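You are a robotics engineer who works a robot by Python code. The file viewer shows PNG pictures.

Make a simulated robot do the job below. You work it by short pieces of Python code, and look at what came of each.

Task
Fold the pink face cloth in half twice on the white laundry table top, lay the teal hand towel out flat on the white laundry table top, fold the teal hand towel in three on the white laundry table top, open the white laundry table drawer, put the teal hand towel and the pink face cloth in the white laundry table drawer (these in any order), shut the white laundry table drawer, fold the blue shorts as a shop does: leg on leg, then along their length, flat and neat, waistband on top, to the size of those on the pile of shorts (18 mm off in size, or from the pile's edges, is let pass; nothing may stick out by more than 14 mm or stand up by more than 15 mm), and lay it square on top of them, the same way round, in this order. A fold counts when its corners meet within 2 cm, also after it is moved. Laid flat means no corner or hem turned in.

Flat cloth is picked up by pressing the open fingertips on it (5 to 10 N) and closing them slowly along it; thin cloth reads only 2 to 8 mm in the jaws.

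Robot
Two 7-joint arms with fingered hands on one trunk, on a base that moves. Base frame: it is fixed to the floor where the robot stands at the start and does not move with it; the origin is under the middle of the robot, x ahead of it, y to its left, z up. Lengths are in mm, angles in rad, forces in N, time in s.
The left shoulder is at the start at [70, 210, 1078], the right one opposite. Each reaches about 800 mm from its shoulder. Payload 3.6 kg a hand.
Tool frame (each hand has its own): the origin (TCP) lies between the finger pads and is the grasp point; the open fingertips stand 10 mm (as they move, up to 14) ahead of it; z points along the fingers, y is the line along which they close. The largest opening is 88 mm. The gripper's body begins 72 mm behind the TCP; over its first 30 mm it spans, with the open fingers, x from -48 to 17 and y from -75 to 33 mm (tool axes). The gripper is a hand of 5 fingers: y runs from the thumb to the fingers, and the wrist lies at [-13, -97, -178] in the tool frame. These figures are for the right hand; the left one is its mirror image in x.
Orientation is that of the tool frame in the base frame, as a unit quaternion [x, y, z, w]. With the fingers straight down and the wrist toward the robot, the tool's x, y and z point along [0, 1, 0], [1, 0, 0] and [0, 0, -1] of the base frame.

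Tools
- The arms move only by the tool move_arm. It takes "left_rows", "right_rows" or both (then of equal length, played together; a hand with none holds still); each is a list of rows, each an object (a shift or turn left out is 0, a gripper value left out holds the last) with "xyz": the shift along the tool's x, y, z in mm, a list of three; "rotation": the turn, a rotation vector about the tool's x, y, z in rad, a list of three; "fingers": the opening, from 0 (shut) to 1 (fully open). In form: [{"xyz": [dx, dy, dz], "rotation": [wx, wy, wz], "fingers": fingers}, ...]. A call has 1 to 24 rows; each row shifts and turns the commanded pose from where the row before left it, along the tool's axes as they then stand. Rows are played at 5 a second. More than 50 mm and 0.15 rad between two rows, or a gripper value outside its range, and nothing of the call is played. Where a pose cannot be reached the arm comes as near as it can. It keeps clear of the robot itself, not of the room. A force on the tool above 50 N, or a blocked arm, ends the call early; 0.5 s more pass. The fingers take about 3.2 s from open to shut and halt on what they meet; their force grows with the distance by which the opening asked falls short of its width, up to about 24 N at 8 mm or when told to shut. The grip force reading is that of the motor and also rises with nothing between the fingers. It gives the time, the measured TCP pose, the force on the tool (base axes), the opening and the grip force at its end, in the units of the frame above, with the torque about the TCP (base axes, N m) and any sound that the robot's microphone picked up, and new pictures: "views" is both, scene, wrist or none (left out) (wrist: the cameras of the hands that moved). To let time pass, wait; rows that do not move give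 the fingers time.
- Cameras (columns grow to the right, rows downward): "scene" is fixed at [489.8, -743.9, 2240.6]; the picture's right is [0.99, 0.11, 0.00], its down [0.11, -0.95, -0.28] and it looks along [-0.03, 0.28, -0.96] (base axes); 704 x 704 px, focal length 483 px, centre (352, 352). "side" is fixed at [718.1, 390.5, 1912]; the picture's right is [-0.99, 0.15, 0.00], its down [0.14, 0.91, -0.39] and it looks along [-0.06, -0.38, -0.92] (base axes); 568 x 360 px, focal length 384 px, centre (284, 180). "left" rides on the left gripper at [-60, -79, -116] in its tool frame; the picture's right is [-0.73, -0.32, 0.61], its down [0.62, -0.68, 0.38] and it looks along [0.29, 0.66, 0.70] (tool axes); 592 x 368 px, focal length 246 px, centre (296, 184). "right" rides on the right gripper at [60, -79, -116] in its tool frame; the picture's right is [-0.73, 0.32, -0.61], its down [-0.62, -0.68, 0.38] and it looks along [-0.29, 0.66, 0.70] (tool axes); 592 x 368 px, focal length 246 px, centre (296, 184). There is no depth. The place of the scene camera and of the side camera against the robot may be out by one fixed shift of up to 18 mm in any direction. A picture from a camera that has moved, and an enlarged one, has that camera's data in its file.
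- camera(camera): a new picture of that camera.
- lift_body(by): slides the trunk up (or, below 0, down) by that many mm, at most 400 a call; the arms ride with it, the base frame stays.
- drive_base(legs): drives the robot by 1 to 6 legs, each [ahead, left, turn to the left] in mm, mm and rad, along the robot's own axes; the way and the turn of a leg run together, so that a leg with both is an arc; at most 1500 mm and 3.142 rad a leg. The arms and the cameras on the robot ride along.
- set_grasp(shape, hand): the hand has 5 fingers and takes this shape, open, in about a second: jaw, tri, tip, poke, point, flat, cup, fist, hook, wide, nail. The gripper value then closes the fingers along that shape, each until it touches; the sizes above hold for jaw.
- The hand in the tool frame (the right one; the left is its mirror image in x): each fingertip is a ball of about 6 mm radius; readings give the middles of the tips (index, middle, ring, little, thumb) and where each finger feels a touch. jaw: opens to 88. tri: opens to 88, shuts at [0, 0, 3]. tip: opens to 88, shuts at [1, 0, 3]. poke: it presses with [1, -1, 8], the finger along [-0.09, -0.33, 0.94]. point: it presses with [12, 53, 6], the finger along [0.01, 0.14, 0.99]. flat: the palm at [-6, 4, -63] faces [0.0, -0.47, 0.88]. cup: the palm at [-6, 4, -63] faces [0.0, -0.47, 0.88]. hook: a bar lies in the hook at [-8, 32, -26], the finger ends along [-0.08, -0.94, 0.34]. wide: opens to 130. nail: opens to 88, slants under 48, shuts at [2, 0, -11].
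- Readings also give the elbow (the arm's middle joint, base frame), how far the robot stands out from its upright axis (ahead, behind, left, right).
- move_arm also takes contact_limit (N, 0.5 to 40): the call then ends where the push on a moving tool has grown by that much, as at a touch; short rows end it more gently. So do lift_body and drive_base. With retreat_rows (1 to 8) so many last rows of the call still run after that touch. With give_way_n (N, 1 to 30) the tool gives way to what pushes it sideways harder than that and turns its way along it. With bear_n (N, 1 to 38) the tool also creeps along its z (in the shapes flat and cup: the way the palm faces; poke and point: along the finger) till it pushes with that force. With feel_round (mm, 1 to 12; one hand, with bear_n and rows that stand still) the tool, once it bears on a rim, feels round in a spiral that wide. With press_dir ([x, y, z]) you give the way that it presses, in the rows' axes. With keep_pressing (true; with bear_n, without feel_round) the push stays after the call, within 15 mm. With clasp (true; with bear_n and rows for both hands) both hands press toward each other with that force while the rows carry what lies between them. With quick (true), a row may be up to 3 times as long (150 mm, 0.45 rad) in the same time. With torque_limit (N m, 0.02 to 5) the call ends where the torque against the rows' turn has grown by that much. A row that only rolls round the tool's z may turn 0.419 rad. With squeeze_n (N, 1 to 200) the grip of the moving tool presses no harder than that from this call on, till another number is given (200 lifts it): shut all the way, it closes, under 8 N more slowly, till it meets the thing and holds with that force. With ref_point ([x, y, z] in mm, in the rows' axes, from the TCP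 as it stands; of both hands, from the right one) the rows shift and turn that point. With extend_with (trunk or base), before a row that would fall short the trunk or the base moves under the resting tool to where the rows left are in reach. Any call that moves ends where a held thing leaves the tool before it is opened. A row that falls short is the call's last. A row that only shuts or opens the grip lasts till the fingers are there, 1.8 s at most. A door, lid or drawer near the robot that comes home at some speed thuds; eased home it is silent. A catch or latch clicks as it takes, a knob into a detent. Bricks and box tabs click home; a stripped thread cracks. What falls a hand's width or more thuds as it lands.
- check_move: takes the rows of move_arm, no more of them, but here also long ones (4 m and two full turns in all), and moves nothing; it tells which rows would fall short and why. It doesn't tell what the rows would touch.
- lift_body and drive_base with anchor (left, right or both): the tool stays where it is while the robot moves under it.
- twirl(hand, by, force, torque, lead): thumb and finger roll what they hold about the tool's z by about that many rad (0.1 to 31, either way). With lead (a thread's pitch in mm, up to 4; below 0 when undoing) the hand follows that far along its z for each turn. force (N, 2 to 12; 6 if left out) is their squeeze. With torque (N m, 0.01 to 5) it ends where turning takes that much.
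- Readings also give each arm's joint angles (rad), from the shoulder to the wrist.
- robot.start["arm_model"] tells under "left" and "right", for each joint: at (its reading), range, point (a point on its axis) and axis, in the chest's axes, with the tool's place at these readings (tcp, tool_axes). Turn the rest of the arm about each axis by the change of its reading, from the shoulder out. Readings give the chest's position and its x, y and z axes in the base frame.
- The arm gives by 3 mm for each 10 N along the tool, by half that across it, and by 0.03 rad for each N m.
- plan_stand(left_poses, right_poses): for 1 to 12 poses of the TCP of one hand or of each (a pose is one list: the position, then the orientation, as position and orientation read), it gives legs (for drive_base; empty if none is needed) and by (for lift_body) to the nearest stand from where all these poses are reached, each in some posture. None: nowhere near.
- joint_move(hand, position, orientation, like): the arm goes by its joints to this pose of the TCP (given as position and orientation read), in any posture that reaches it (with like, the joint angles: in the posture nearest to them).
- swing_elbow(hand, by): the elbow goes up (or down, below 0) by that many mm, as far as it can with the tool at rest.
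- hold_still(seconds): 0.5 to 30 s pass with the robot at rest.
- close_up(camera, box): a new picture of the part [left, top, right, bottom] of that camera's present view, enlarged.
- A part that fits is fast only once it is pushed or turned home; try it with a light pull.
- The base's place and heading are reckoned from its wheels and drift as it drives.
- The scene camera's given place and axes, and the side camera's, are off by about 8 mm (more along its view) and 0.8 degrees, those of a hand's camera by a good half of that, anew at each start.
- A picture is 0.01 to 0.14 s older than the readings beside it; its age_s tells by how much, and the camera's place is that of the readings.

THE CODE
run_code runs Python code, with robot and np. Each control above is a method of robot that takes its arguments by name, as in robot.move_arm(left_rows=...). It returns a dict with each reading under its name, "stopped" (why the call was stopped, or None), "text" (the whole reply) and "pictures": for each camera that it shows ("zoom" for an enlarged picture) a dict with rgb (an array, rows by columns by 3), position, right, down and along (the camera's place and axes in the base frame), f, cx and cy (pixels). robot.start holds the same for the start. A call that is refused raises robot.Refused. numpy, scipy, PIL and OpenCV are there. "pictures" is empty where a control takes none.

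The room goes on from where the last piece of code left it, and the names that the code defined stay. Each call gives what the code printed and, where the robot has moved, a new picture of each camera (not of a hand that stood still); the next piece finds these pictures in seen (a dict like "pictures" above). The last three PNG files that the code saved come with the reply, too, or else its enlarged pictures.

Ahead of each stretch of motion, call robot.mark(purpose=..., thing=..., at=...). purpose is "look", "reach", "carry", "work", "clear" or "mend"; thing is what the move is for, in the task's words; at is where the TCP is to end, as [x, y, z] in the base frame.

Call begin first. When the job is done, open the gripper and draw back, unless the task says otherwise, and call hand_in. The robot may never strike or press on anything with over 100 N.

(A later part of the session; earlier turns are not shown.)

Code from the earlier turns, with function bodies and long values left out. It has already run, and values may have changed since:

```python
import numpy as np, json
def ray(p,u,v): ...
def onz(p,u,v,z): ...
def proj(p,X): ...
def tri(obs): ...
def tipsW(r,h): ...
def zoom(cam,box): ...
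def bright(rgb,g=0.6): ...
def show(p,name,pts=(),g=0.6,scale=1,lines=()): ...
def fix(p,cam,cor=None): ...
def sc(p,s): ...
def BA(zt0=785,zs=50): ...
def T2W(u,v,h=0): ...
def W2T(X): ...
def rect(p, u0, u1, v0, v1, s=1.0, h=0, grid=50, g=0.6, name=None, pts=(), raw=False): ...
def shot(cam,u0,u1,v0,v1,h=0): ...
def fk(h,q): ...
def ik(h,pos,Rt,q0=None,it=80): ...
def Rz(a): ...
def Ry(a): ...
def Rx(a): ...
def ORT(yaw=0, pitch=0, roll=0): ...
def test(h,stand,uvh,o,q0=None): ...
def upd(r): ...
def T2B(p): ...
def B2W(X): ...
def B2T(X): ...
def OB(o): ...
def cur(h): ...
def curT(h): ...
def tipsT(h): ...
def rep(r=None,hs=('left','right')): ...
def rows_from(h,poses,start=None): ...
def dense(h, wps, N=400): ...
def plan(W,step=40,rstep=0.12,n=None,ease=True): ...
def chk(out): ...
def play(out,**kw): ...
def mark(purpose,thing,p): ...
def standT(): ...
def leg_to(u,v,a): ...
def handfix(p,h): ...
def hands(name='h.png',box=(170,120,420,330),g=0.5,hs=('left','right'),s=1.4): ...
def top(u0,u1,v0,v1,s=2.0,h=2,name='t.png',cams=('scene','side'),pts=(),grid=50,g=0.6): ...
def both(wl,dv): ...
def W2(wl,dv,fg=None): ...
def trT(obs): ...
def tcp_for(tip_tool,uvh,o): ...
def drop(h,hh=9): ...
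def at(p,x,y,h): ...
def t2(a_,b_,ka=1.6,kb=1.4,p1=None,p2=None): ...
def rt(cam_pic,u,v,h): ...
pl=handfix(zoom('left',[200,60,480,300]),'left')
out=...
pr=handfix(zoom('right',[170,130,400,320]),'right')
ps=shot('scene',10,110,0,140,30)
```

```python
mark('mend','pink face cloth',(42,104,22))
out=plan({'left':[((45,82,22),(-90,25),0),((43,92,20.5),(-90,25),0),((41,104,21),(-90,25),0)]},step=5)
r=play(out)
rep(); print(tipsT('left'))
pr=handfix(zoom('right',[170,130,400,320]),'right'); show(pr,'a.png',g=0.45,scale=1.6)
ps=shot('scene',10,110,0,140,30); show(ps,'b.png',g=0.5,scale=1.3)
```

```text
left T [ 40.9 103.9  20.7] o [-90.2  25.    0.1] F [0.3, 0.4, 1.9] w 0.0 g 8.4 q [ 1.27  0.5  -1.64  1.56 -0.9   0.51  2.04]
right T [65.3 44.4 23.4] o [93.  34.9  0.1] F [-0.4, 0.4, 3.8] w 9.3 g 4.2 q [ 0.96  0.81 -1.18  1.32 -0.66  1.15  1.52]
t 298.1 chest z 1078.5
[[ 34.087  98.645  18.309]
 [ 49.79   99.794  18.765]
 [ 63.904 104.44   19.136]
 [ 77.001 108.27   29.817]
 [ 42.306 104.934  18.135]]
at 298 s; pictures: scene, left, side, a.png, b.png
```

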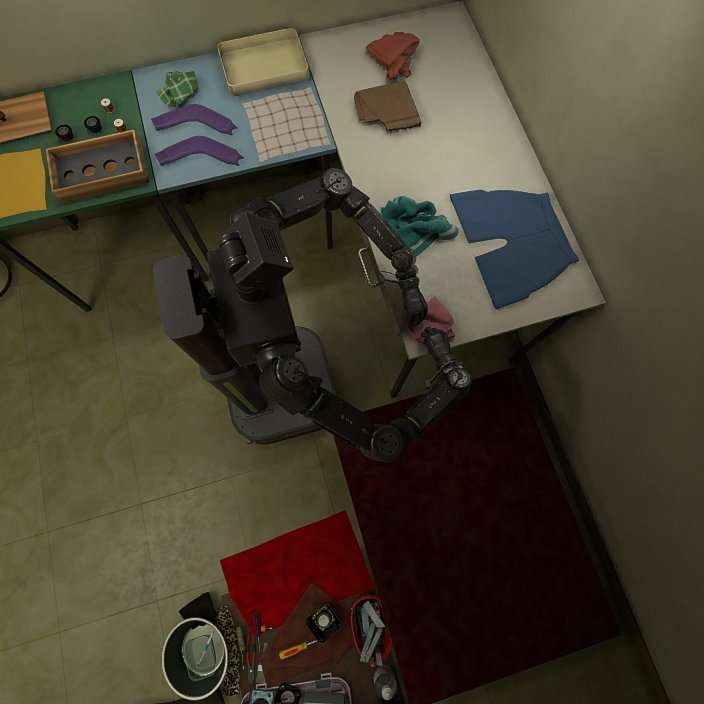

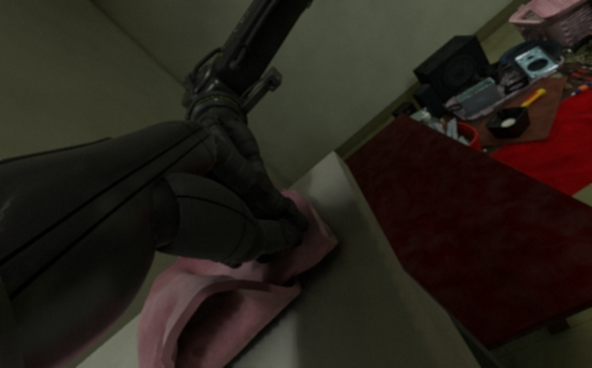

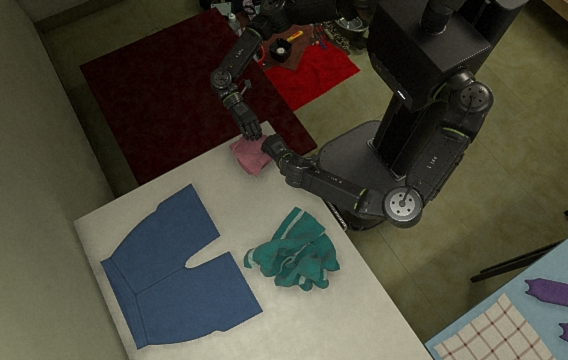

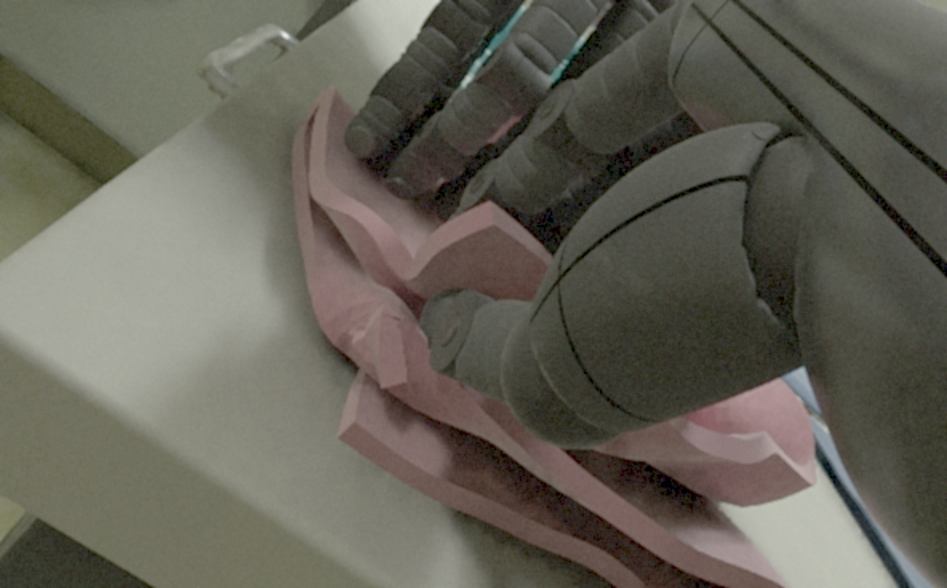

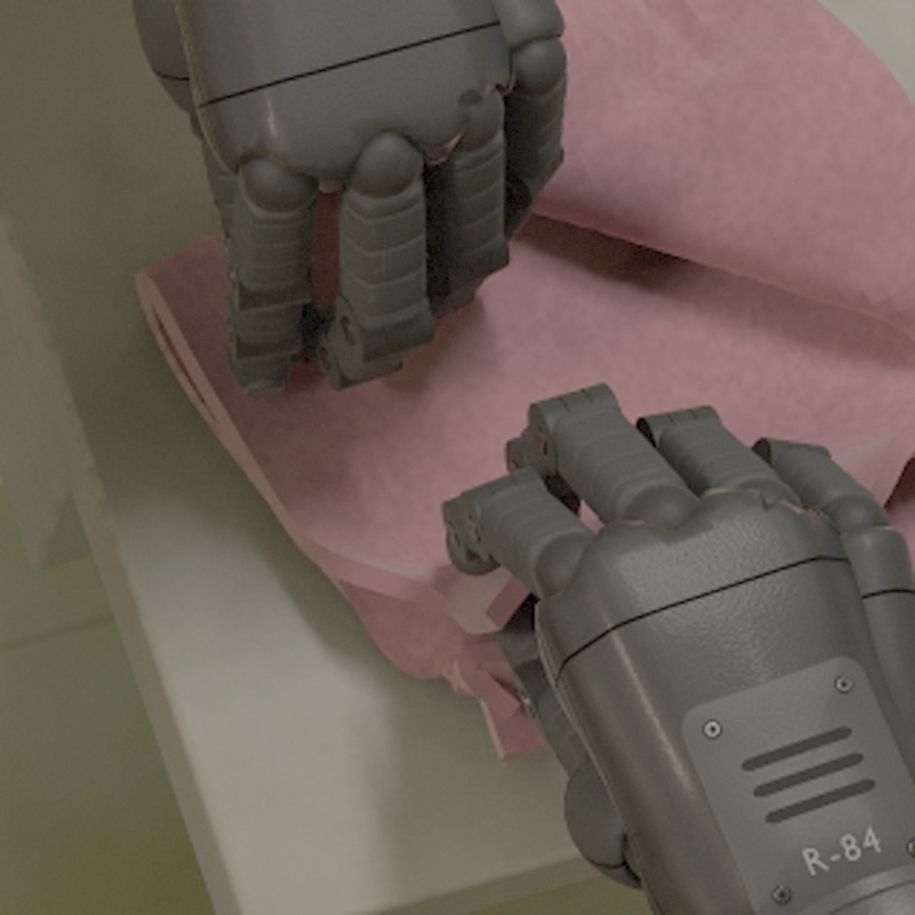

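```python
mark('clear','pink face cloth',(62,-30,75))
r=upd(robot.move_arm(left_rows=[{'xyz':[0,-2.2*np.sin(np.radians(25)),2.2*np.cos(np.radians(25))]},{}],right_rows=[{'xyz':[0,2,-3]},{'xyz':[0,2.5,-1.5],'fingers':0.15}]))
out=plan({'right':[((65,40,33),(93,35),0.19),((65,18,42),(93,35),0.19),((62,-35,75),(92,30),0.19)]},step=14)
r=play(out)
mark('reach','pink face cloth',(150,190,70))
out=plan({'left':[((43,108,48),(-90,25),0.05),((100,165,75),(-105,28),0.2),((160,200,62),(-118,30),0.25)]},step=25)
c_=chk(out)
r=play(out)
rep()
pr=handfix(zoom('right',[150,130,420,320]),'right'); show(pr,'a.png',g=0.45,scale=1.6)
pl=handfix(zoom('left',[200,60,480,300]),'left'); show(pl,'b.png',g=0.45,scale=1.6)
top(0,230,-30,230,3.2,10,'t.png')
```

```text
10 rows: left hand would fall short: row 8, 9, 10 (row 8: joint 6 at its end (1 is at the shoulder); short by 8.0 mm and 0.035 rad; no clear posture reaches the last pose from here; it does with the base 100.0 mm ahead and 0.0 to the left; it does with the tool turned by [0.332, -0.349, 0.192] rad about the base axes; with extend_with the robot looks for a place from which the rows are in reach)
left fingertips at the last pose, as now bent (base frame): [[733.0, -69.0, 839.0], [748.0, -69.0, 840.0], [762.0, -66.0, 840.0], [775.0, -63.0, 850.0], [740.0, -65.0, 839.0]]
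left T [127.7 183.3  71.8] o [-110.8   29.    -0.3] F [0.1, 0.8, 0.0] w 21.3 g 0.1 q [ 1.42  0.26 -1.71  0.7  -0.35  1.4   1.4 ]
right T [ 61.4 -35.4  75. ] o [91.8 30.4 -0.1] F [-0.2, 0.4, -1.0] w 18.0 g 0.0 q [ 1.05  0.98 -1.15  1.37 -0.66  1.27  1.61]
t 304.4 chest z 1077.5
at 304 s; pictures: scene, right, left, side, a.png, b.png, t.png
```

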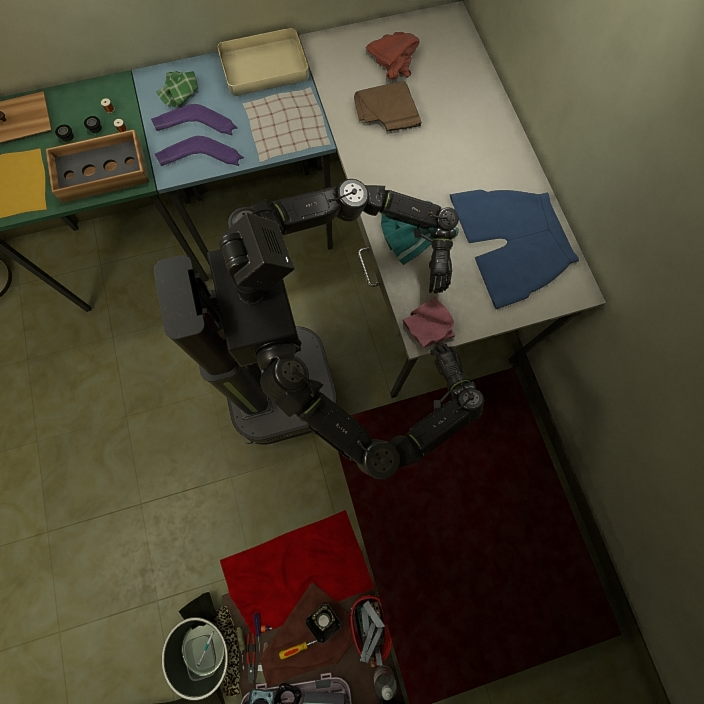

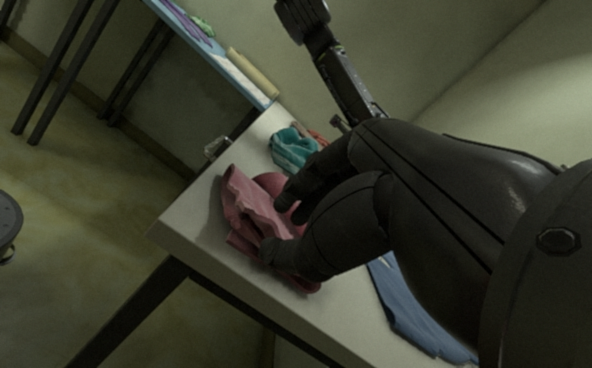

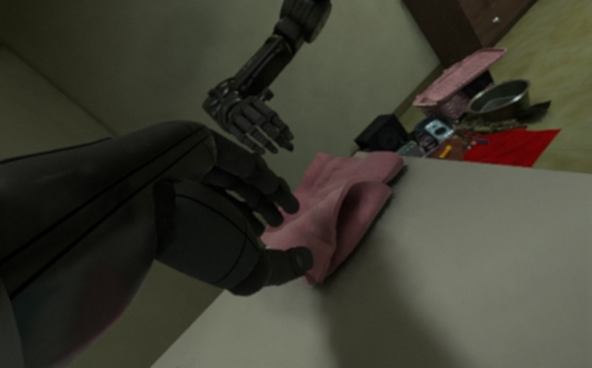

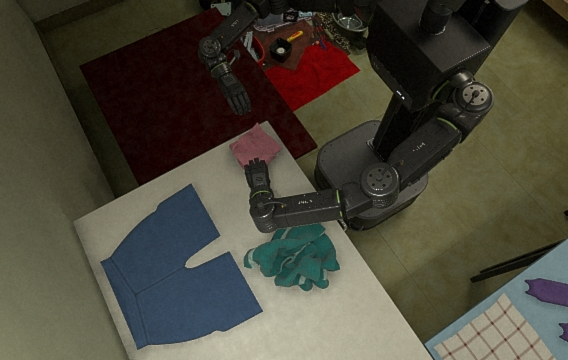

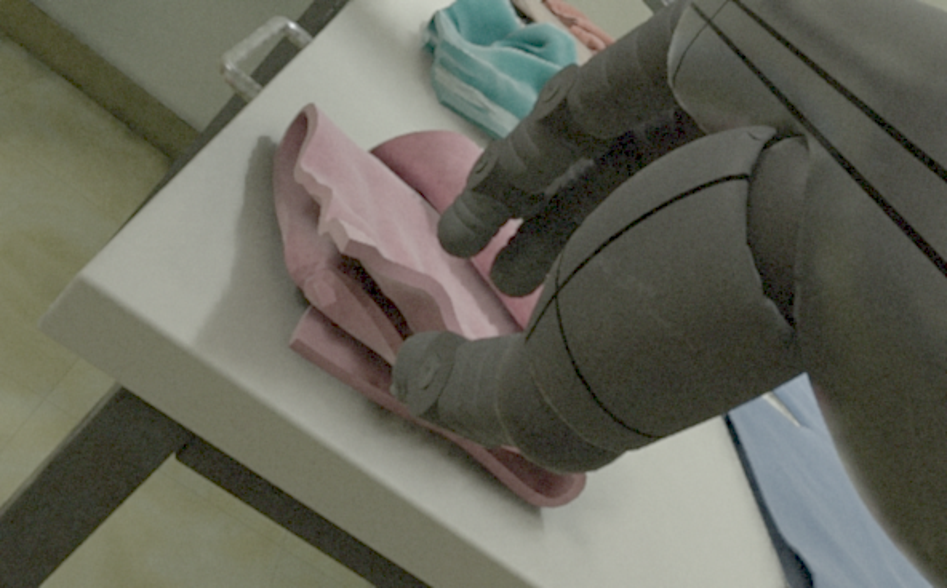

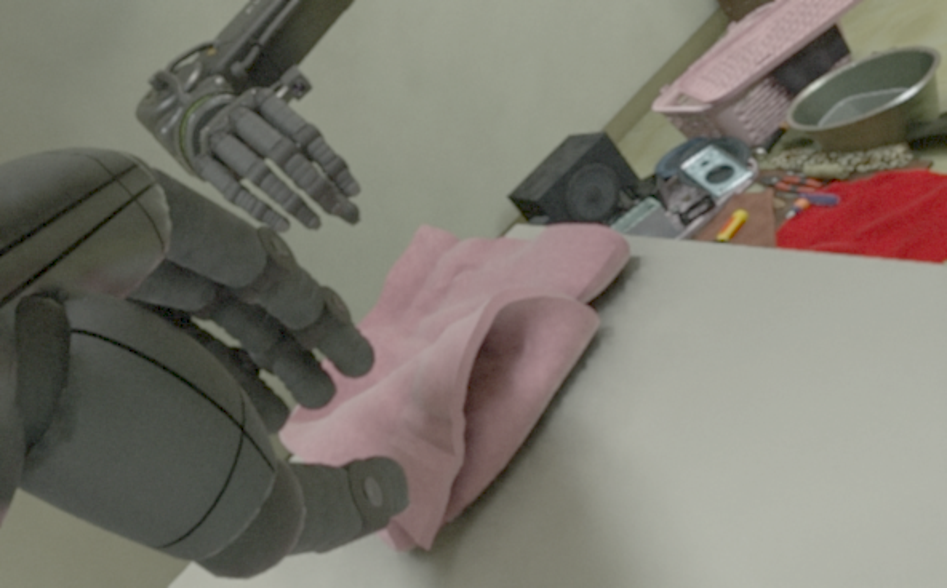

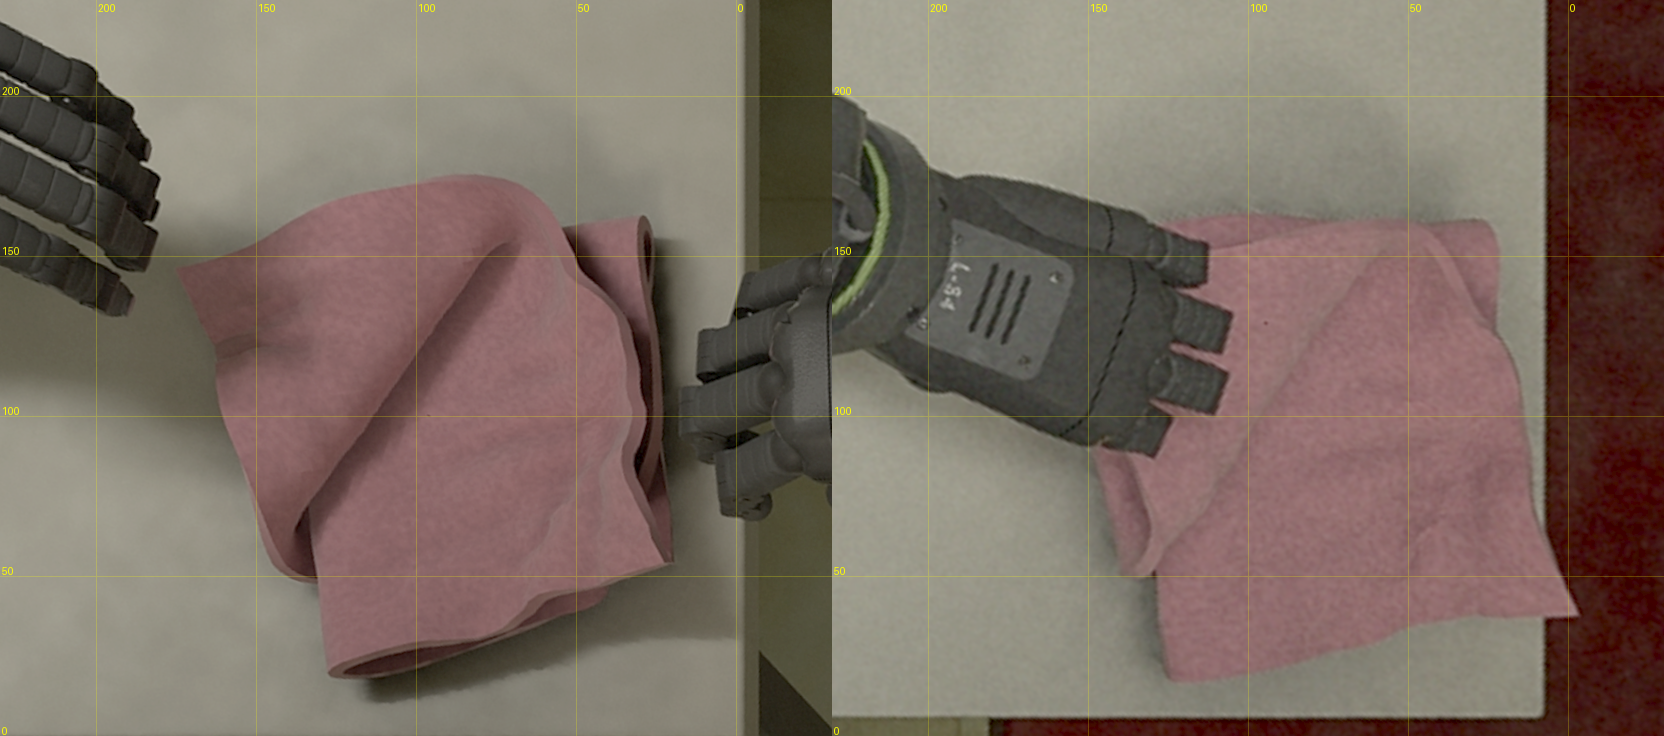

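```python
ps=shot('scene',20,180,0,190,25); pd=shot('side',20,180,-10,190,25)
print('BL',trT([(ps,*rt(ps,146.5,174.5,10)),(pl,428/1.6,547/1.6)]))
print('TL',trT([(ps,*rt(ps,54,22,10)),(pd,*rt(pd,37,-3,10)),(pr,338/1.6,243/1.6)]))
print('BR',trT([(ps,*rt(ps,54.5,19.5,10)),(pr,291/1.6,345/1.6)]))
def ydir(o):
    y,p=np.radians(o[0]),np.radians(o[1]); return np.array([np.cos(p)*np.cos(y),np.cos(p)*np.sin(y),np.sin(p)])
def zdir(o):
    y,p=np.radians(o[0]),np.radians(o[1]); return np.array([np.sin(p)*np.cos(y),np.sin(p)*np.sin(y),-np.cos(p)])
def from_thumb(th,o,fo): return np.array(th,float)+(6.5+44*fo)*ydir(o)-2.5*zdir(o)
def from_fing(fi,o,fo): return np.array(fi,float)-(6.0+44*fo)*ydir(o)-3*zdir(o)
o_=(-100,28)
W=[(from_thumb((143,196,30),o_,0.45),o_,0.45),(from_thumb((143,186,11.5),o_,0.45),o_,0.45),(from_thumb((139,161,11.5),o_,0.45),o_,0.45)]
print([w[0] for w in W])
out=plan({'left':W},step=12)
c_=chk(out)
```

```text
BL (array([141.8, 169.8,  23.5]), [0.5, 0.5])
TL (array([45.1, 14.3, 40.6]), [1.2, 0.4, 0.9])
BR (array([56.5, 21.6,  1.4]), [0.1, 0.1])
[array([139.171, 174.287,  44.554]), array([139.171, 164.287,  26.054]), array([135.171, 139.287,  26.054])]
9 rows: every row is in reach
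left fingertips at the last pose, as now bent (base frame): [[739.0, -149.0, 810.0], [752.0, -145.0, 811.0], [765.0, -141.0, 814.0], [777.0, -135.0, 824.0], [737.0, -117.0, 796.0]]
at 304 s; pictures: scene, side, 515_zoom.png, 516_zoom.png
```

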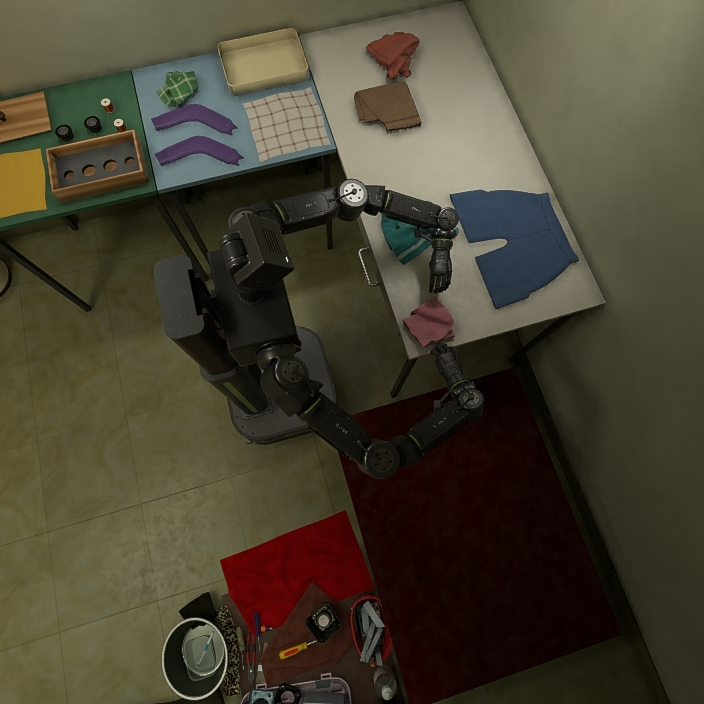

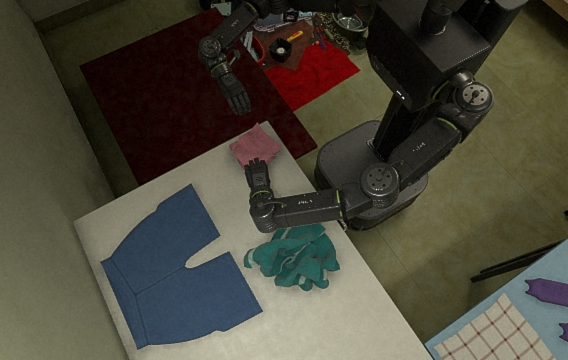

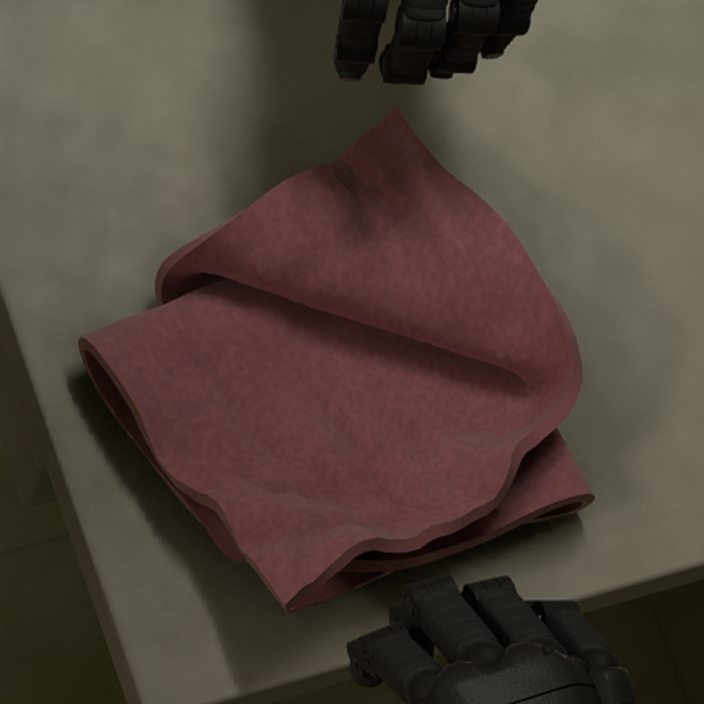

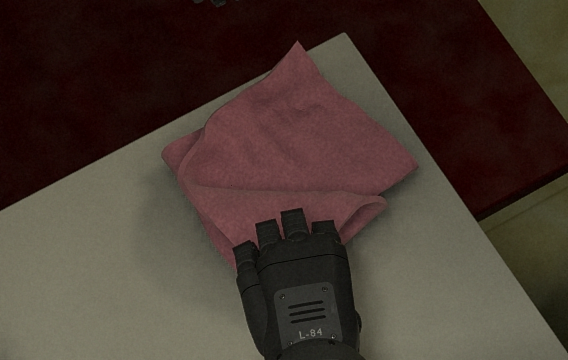

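```python
mark('reach','pink face cloth',(134,139,26))
W=[(from_thumb((141,196,30),o_,0.45),o_,0.45),(from_thumb((141,186,12),o_,0.45),o_,0.45),(from_thumb((137,162,12),o_,0.45),o_,0.45)]
r=play(plan({'left':W},step=12))
rep(hs=('left',)); print(tipsT('left'))
hands('h.png',box=(200,130,420,330),hs=('left',),s=1.6)
```

```text
left T [132.5 139.8  26.1] o [-100.3   28.3    0.4] F [0.7, 1.0, 1.0] w 38.7 g 0.1 q [ 1.34  0.27 -1.71  0.84 -0.37  1.06  1.45]
t 306.8 chest z 1077.5
[[123.854 117.228  34.545]
 [136.93  113.704  35.83 ]
 [150.989 113.439  37.908]
 [164.51  114.444  48.446]
 [136.474 162.088  12.289]]
at 307 s; pictures: scene, left, side, h.png
```

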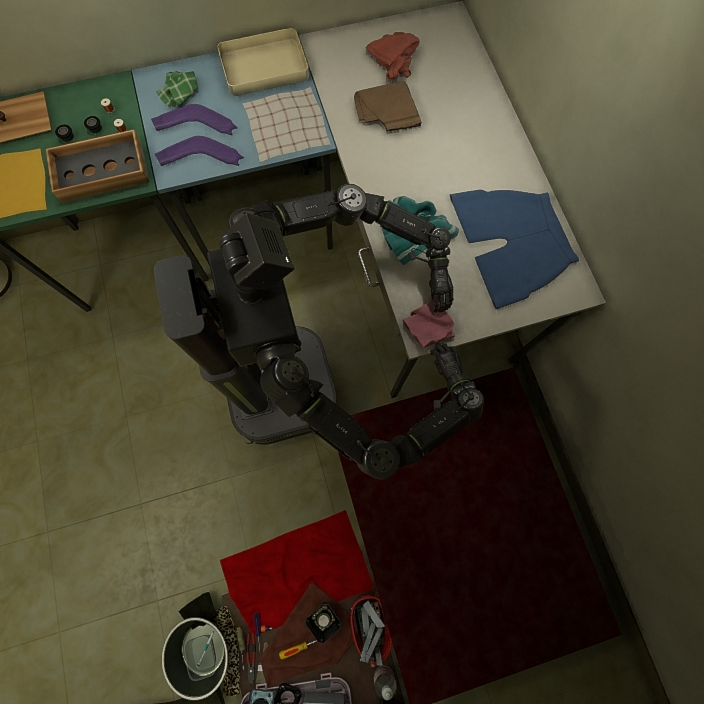

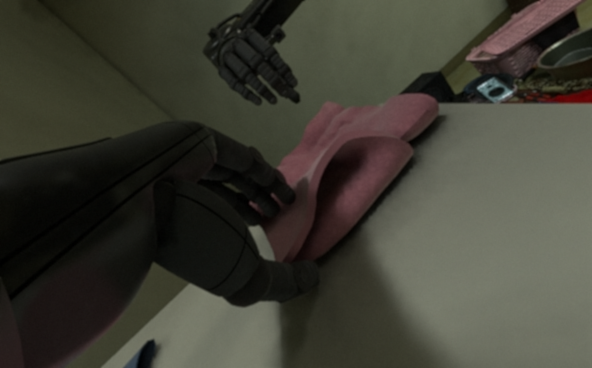

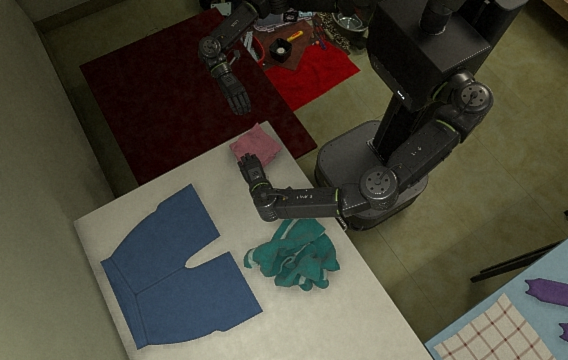

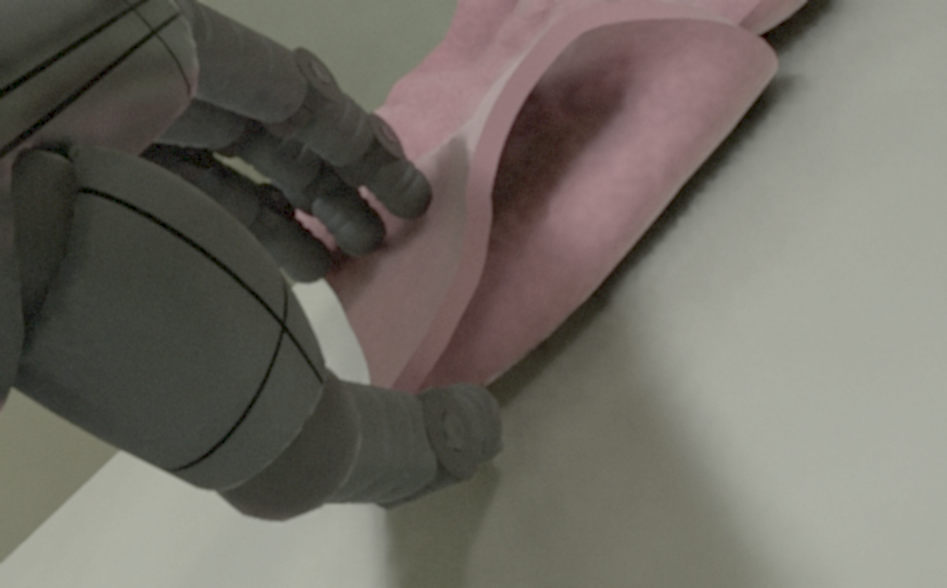

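```python
out=plan({'left':[(from_thumb((136,156,29),o_,0.0),o_,0.0)]},n=8,ease=False)
out['left_rows']+=[{'fingers':0}]*2
r=play(out,squeeze_n=6)
rep(hs=('left',)); print(tipsT('left'))
hands('h.png',box=(200,130,420,330),hs=('left',),s=1.6)
ps=shot('scene',90,190,110,200,30); show(ps,'b.png',g=0.5,scale=1.0)
```

```text
left T [135.7 151.3  34.1] o [-100.1   27.7   -0.2] F [0.2, 0.9, 1.3] w 0.0 g 5.4 q [ 1.36  0.29 -1.71  0.84 -0.37  1.09  1.47]
t 309.0 chest z 1077.5
[[130.458 148.048  31.779]
 [144.483 145.828  30.348]
 [158.699 149.157  33.151]
 [171.71  149.618  43.082]
 [136.653 158.354  25.418]]
at 309 s; pictures: scene, left, side, h.png, b.png
```

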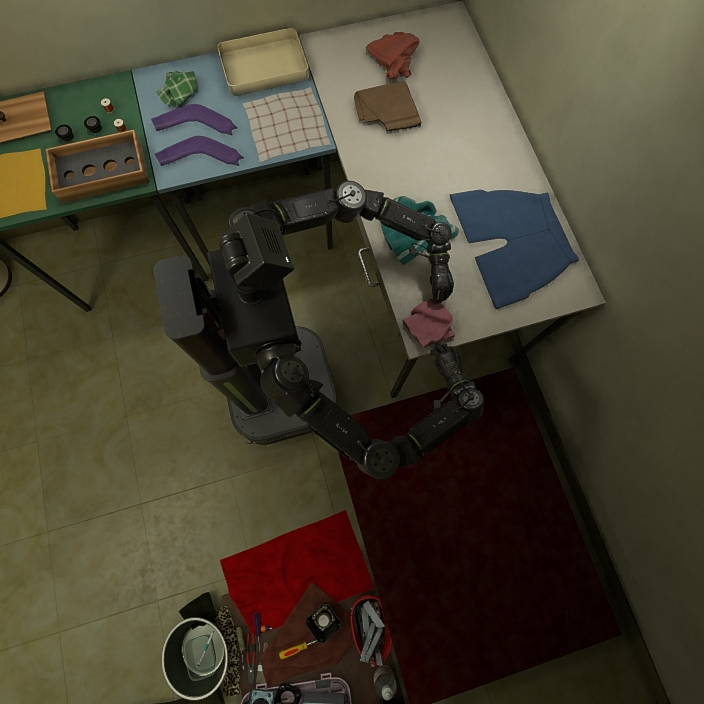

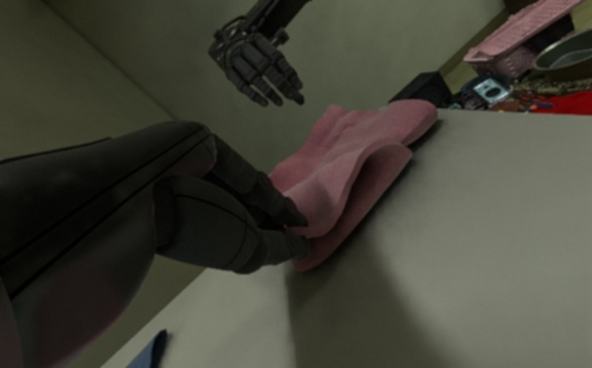

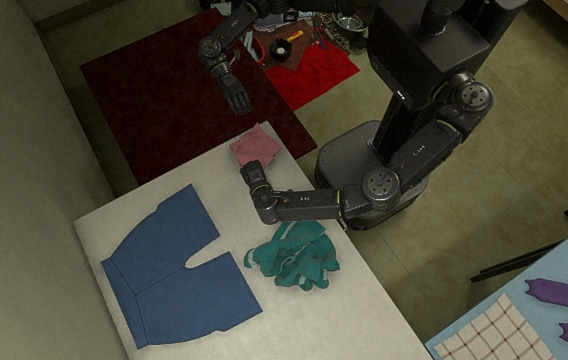

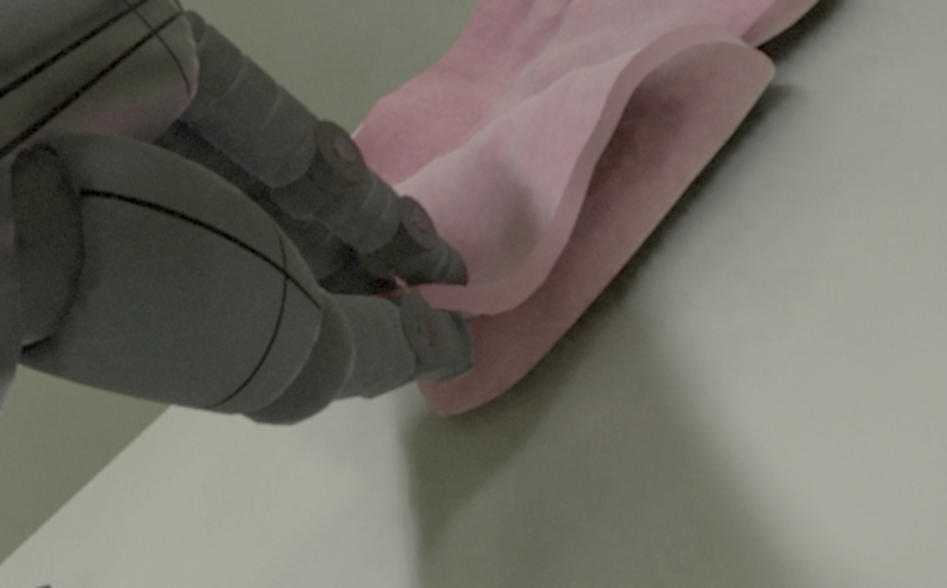

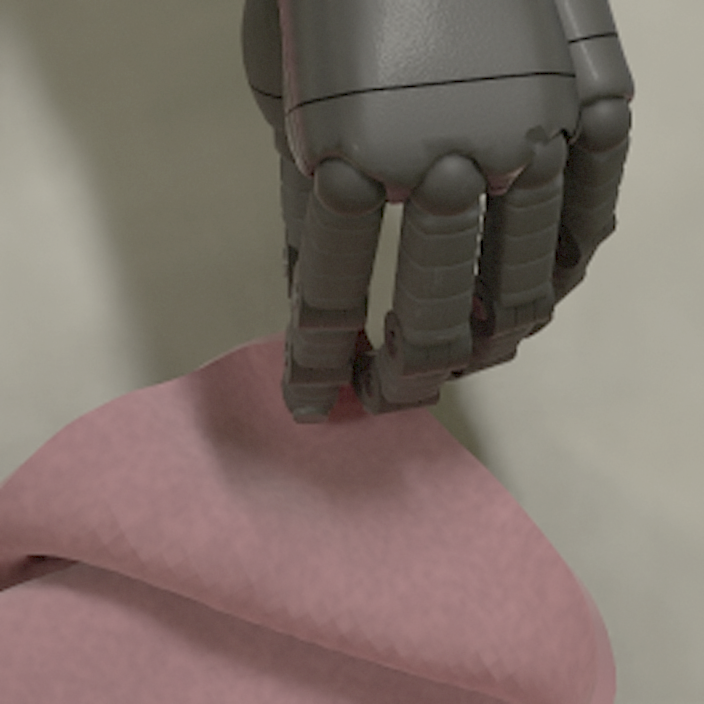

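```python
mark('work','pink face cloth',(70,48,62))
out=plan({'left':[((128,140,64),(-101,20),0),((108,110,86),(-103,8),0),((86,76,84),(-104,-3),0),((70,48,62),(-104,-10),0)],
          'right':[((61,-45,76),(92,30),0.19),((61,-60,78),(92,30),0.19),((61,-72,78),(92,30),0.19),((61,-78,78),(92,30),0.19)]},step=16)
c_=chk(out)
if 'every row is in reach' in c_['text']:
    r=play(out)
    rep()
    pr=handfix(zoom('right',[150,100,400,300]),'right'); show(pr,'a.png',g=0.45,scale=1.6)
    pl=handfix(zoom('left',[200,130,500,368]),'left'); show(pl,'b.png',g=0.45,scale=1.6)
    top(0,230,-30,230,3.2,10,'t.png')
```

```text
13 rows: every row is in reach
left fingertips at the last pose, as now bent (base frame): [[711.0, -243.0, 839.0], [724.0, -239.0, 838.0], [738.0, -235.0, 843.0], [751.0, -236.0, 853.0], [714.0, -230.0, 841.0]]
right fingertips at the last pose, as now bent (base frame): [[744.0, -350.0, 862.0], [757.0, -343.0, 863.0], [771.0, -339.0, 865.0], [784.0, -336.0, 875.0], [760.0, -371.0, 848.0]]
left T [70.8 48.  62.9] o [-103.9   -9.9   -0. ] F [0.8, 0.4, 0.7] w 0.0 g 6.1 q [ 1.73 -0.07 -2.01  1.06 -0.8   0.95  2.2 ]
right T [ 60.8 -78.2  77.7] o [92.2 30.   0.1] F [-0.1, 0.7, -0.6] w 18.0 g 0.0 q [ 1.06  1.01 -1.14  1.26 -0.65  1.4   1.55]
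t 312.8 chest z 1078.8
at 313 s; pictures: scene, right, left, side, a.png, b.png, t.png
```

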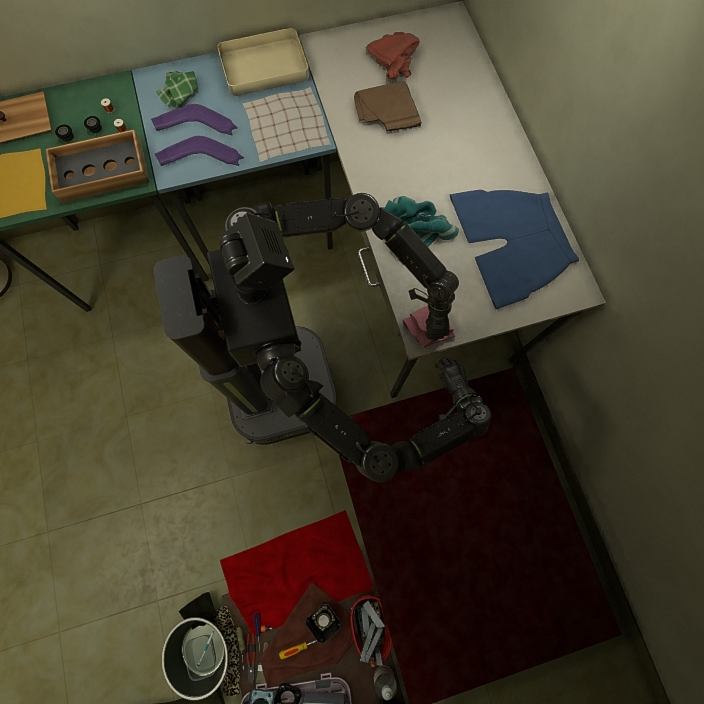

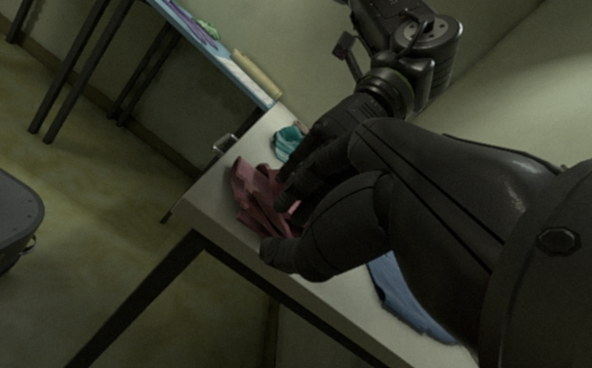

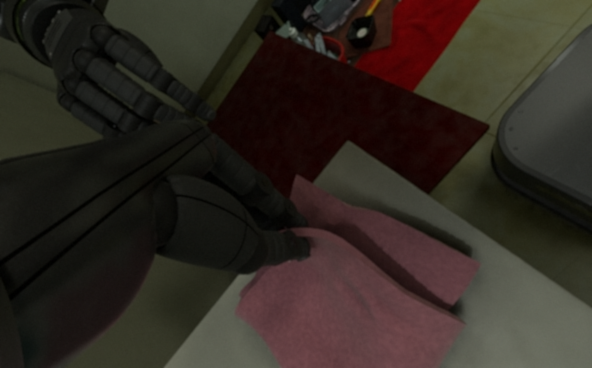

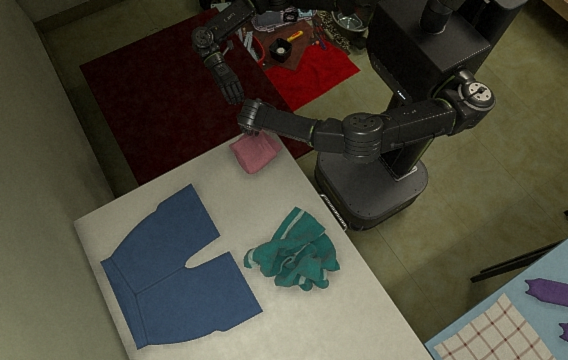

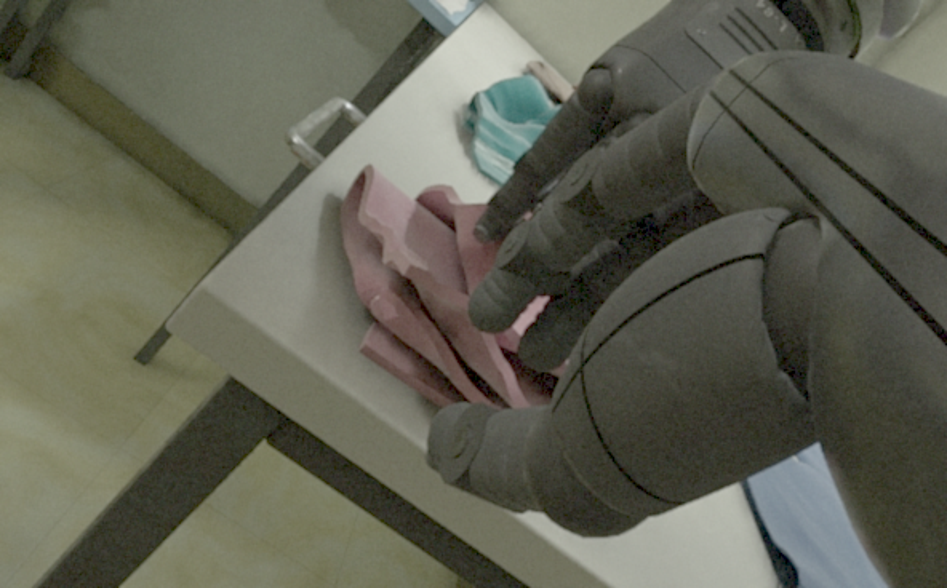

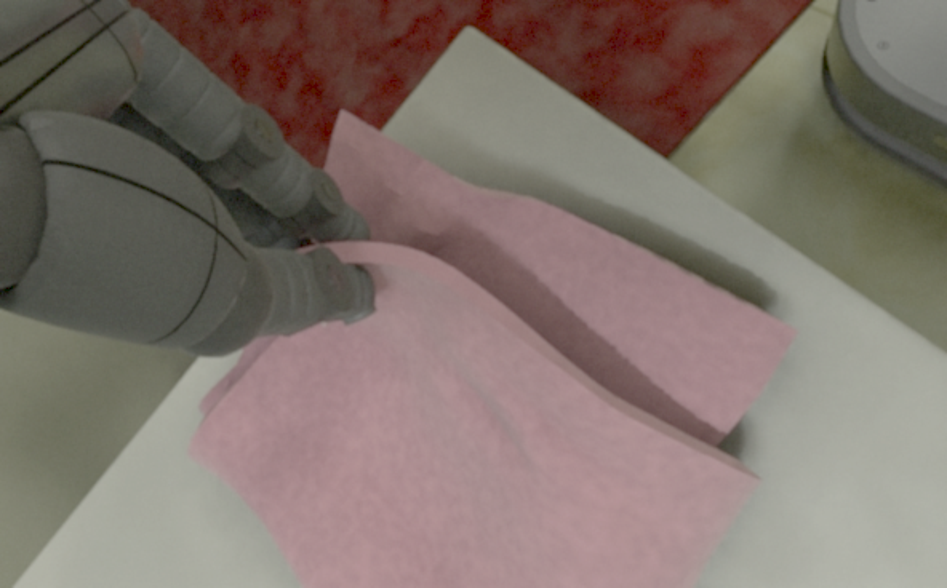

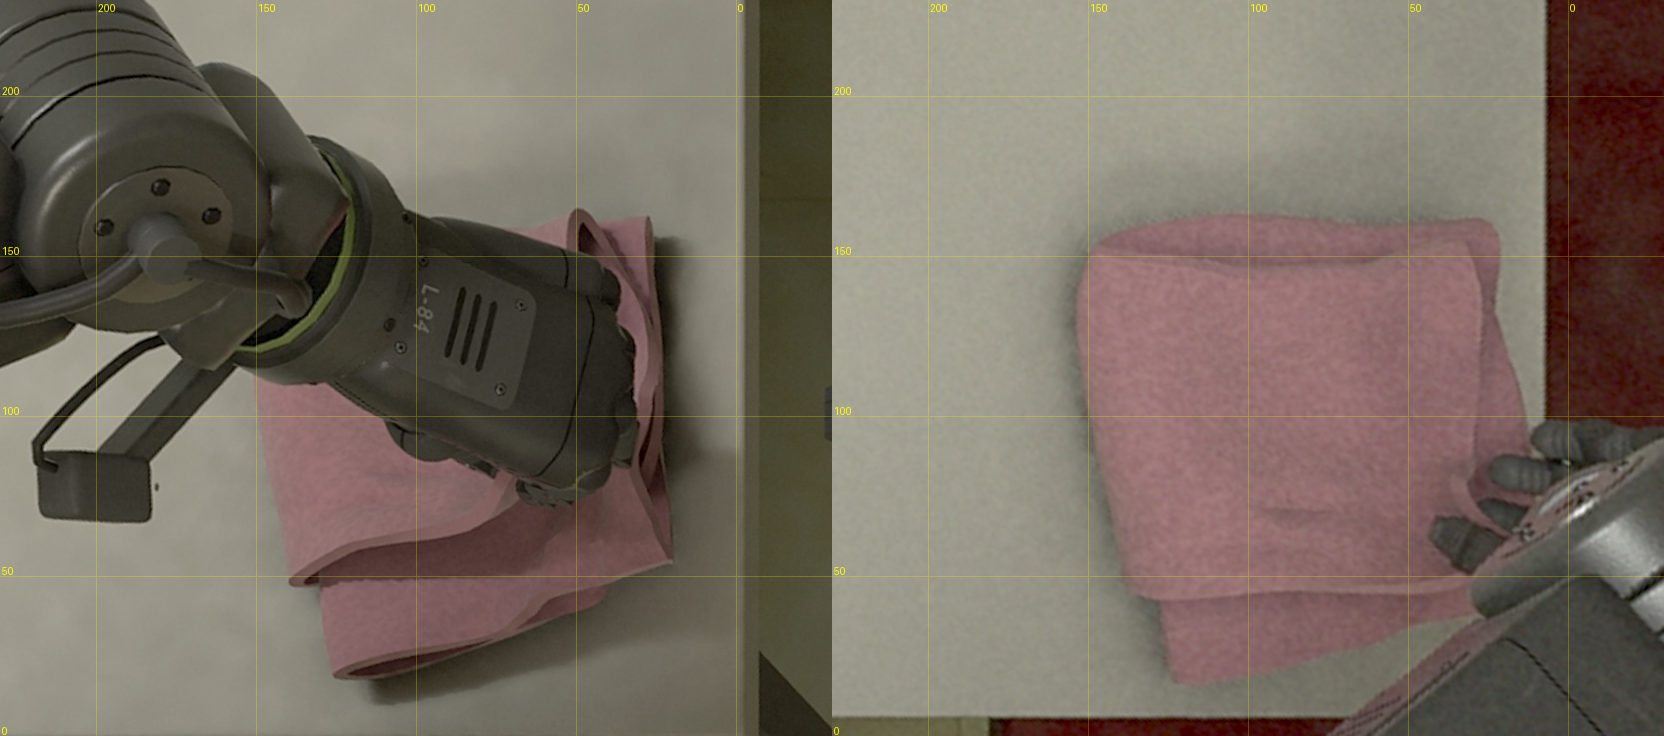

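```python
mark('work','pink face cloth',(63,34,37))
out=plan({'left':[((63,34,38),(-104,-20),0)]},step=8,rstep=.06)
c_=chk(out)
if 'every row is in reach' in c_['text']:
    r=play(out)
    rep(hs=('left',)); print(tipsT('left'))
    pr=handfix(zoom('right',[190,130,350,260]),'right'); show(pr,'a.png',g=0.45,scale=1.6)
    pl=handfix(zoom('left',[200,130,500,368]),'left'); show(pl,'b.png',g=0.45,scale=1.6)
    top(0,200,-30,170,4,10,'t.png')
```

```text
6 rows: every row is in reach
left fingertips at the last pose, as now bent (base frame): [[709.0, -258.0, 815.0], [722.0, -253.0, 814.0], [736.0, -251.0, 819.0], [750.0, -254.0, 828.0], [712.0, -246.0, 818.0]]
left T [63.6 33.9 38.8] o [-103.8  -19.8    0. ] F [0.2, 0.5, 0.3] w 0.0 g 5.5 q [ 1.65 -0.19 -1.95  0.94 -1.05  1.08  2.34]
t 314.8 chest z 1076.7
[[58.468 34.491 35.27 ]
 [72.37  32.393 34.678]
 [86.371 30.302 39.622]
 [97.389 21.948 48.395]
 [65.949 44.832 38.14 ]]
at 315 s; pictures: scene, left, side, a.png, b.png, t.png
```

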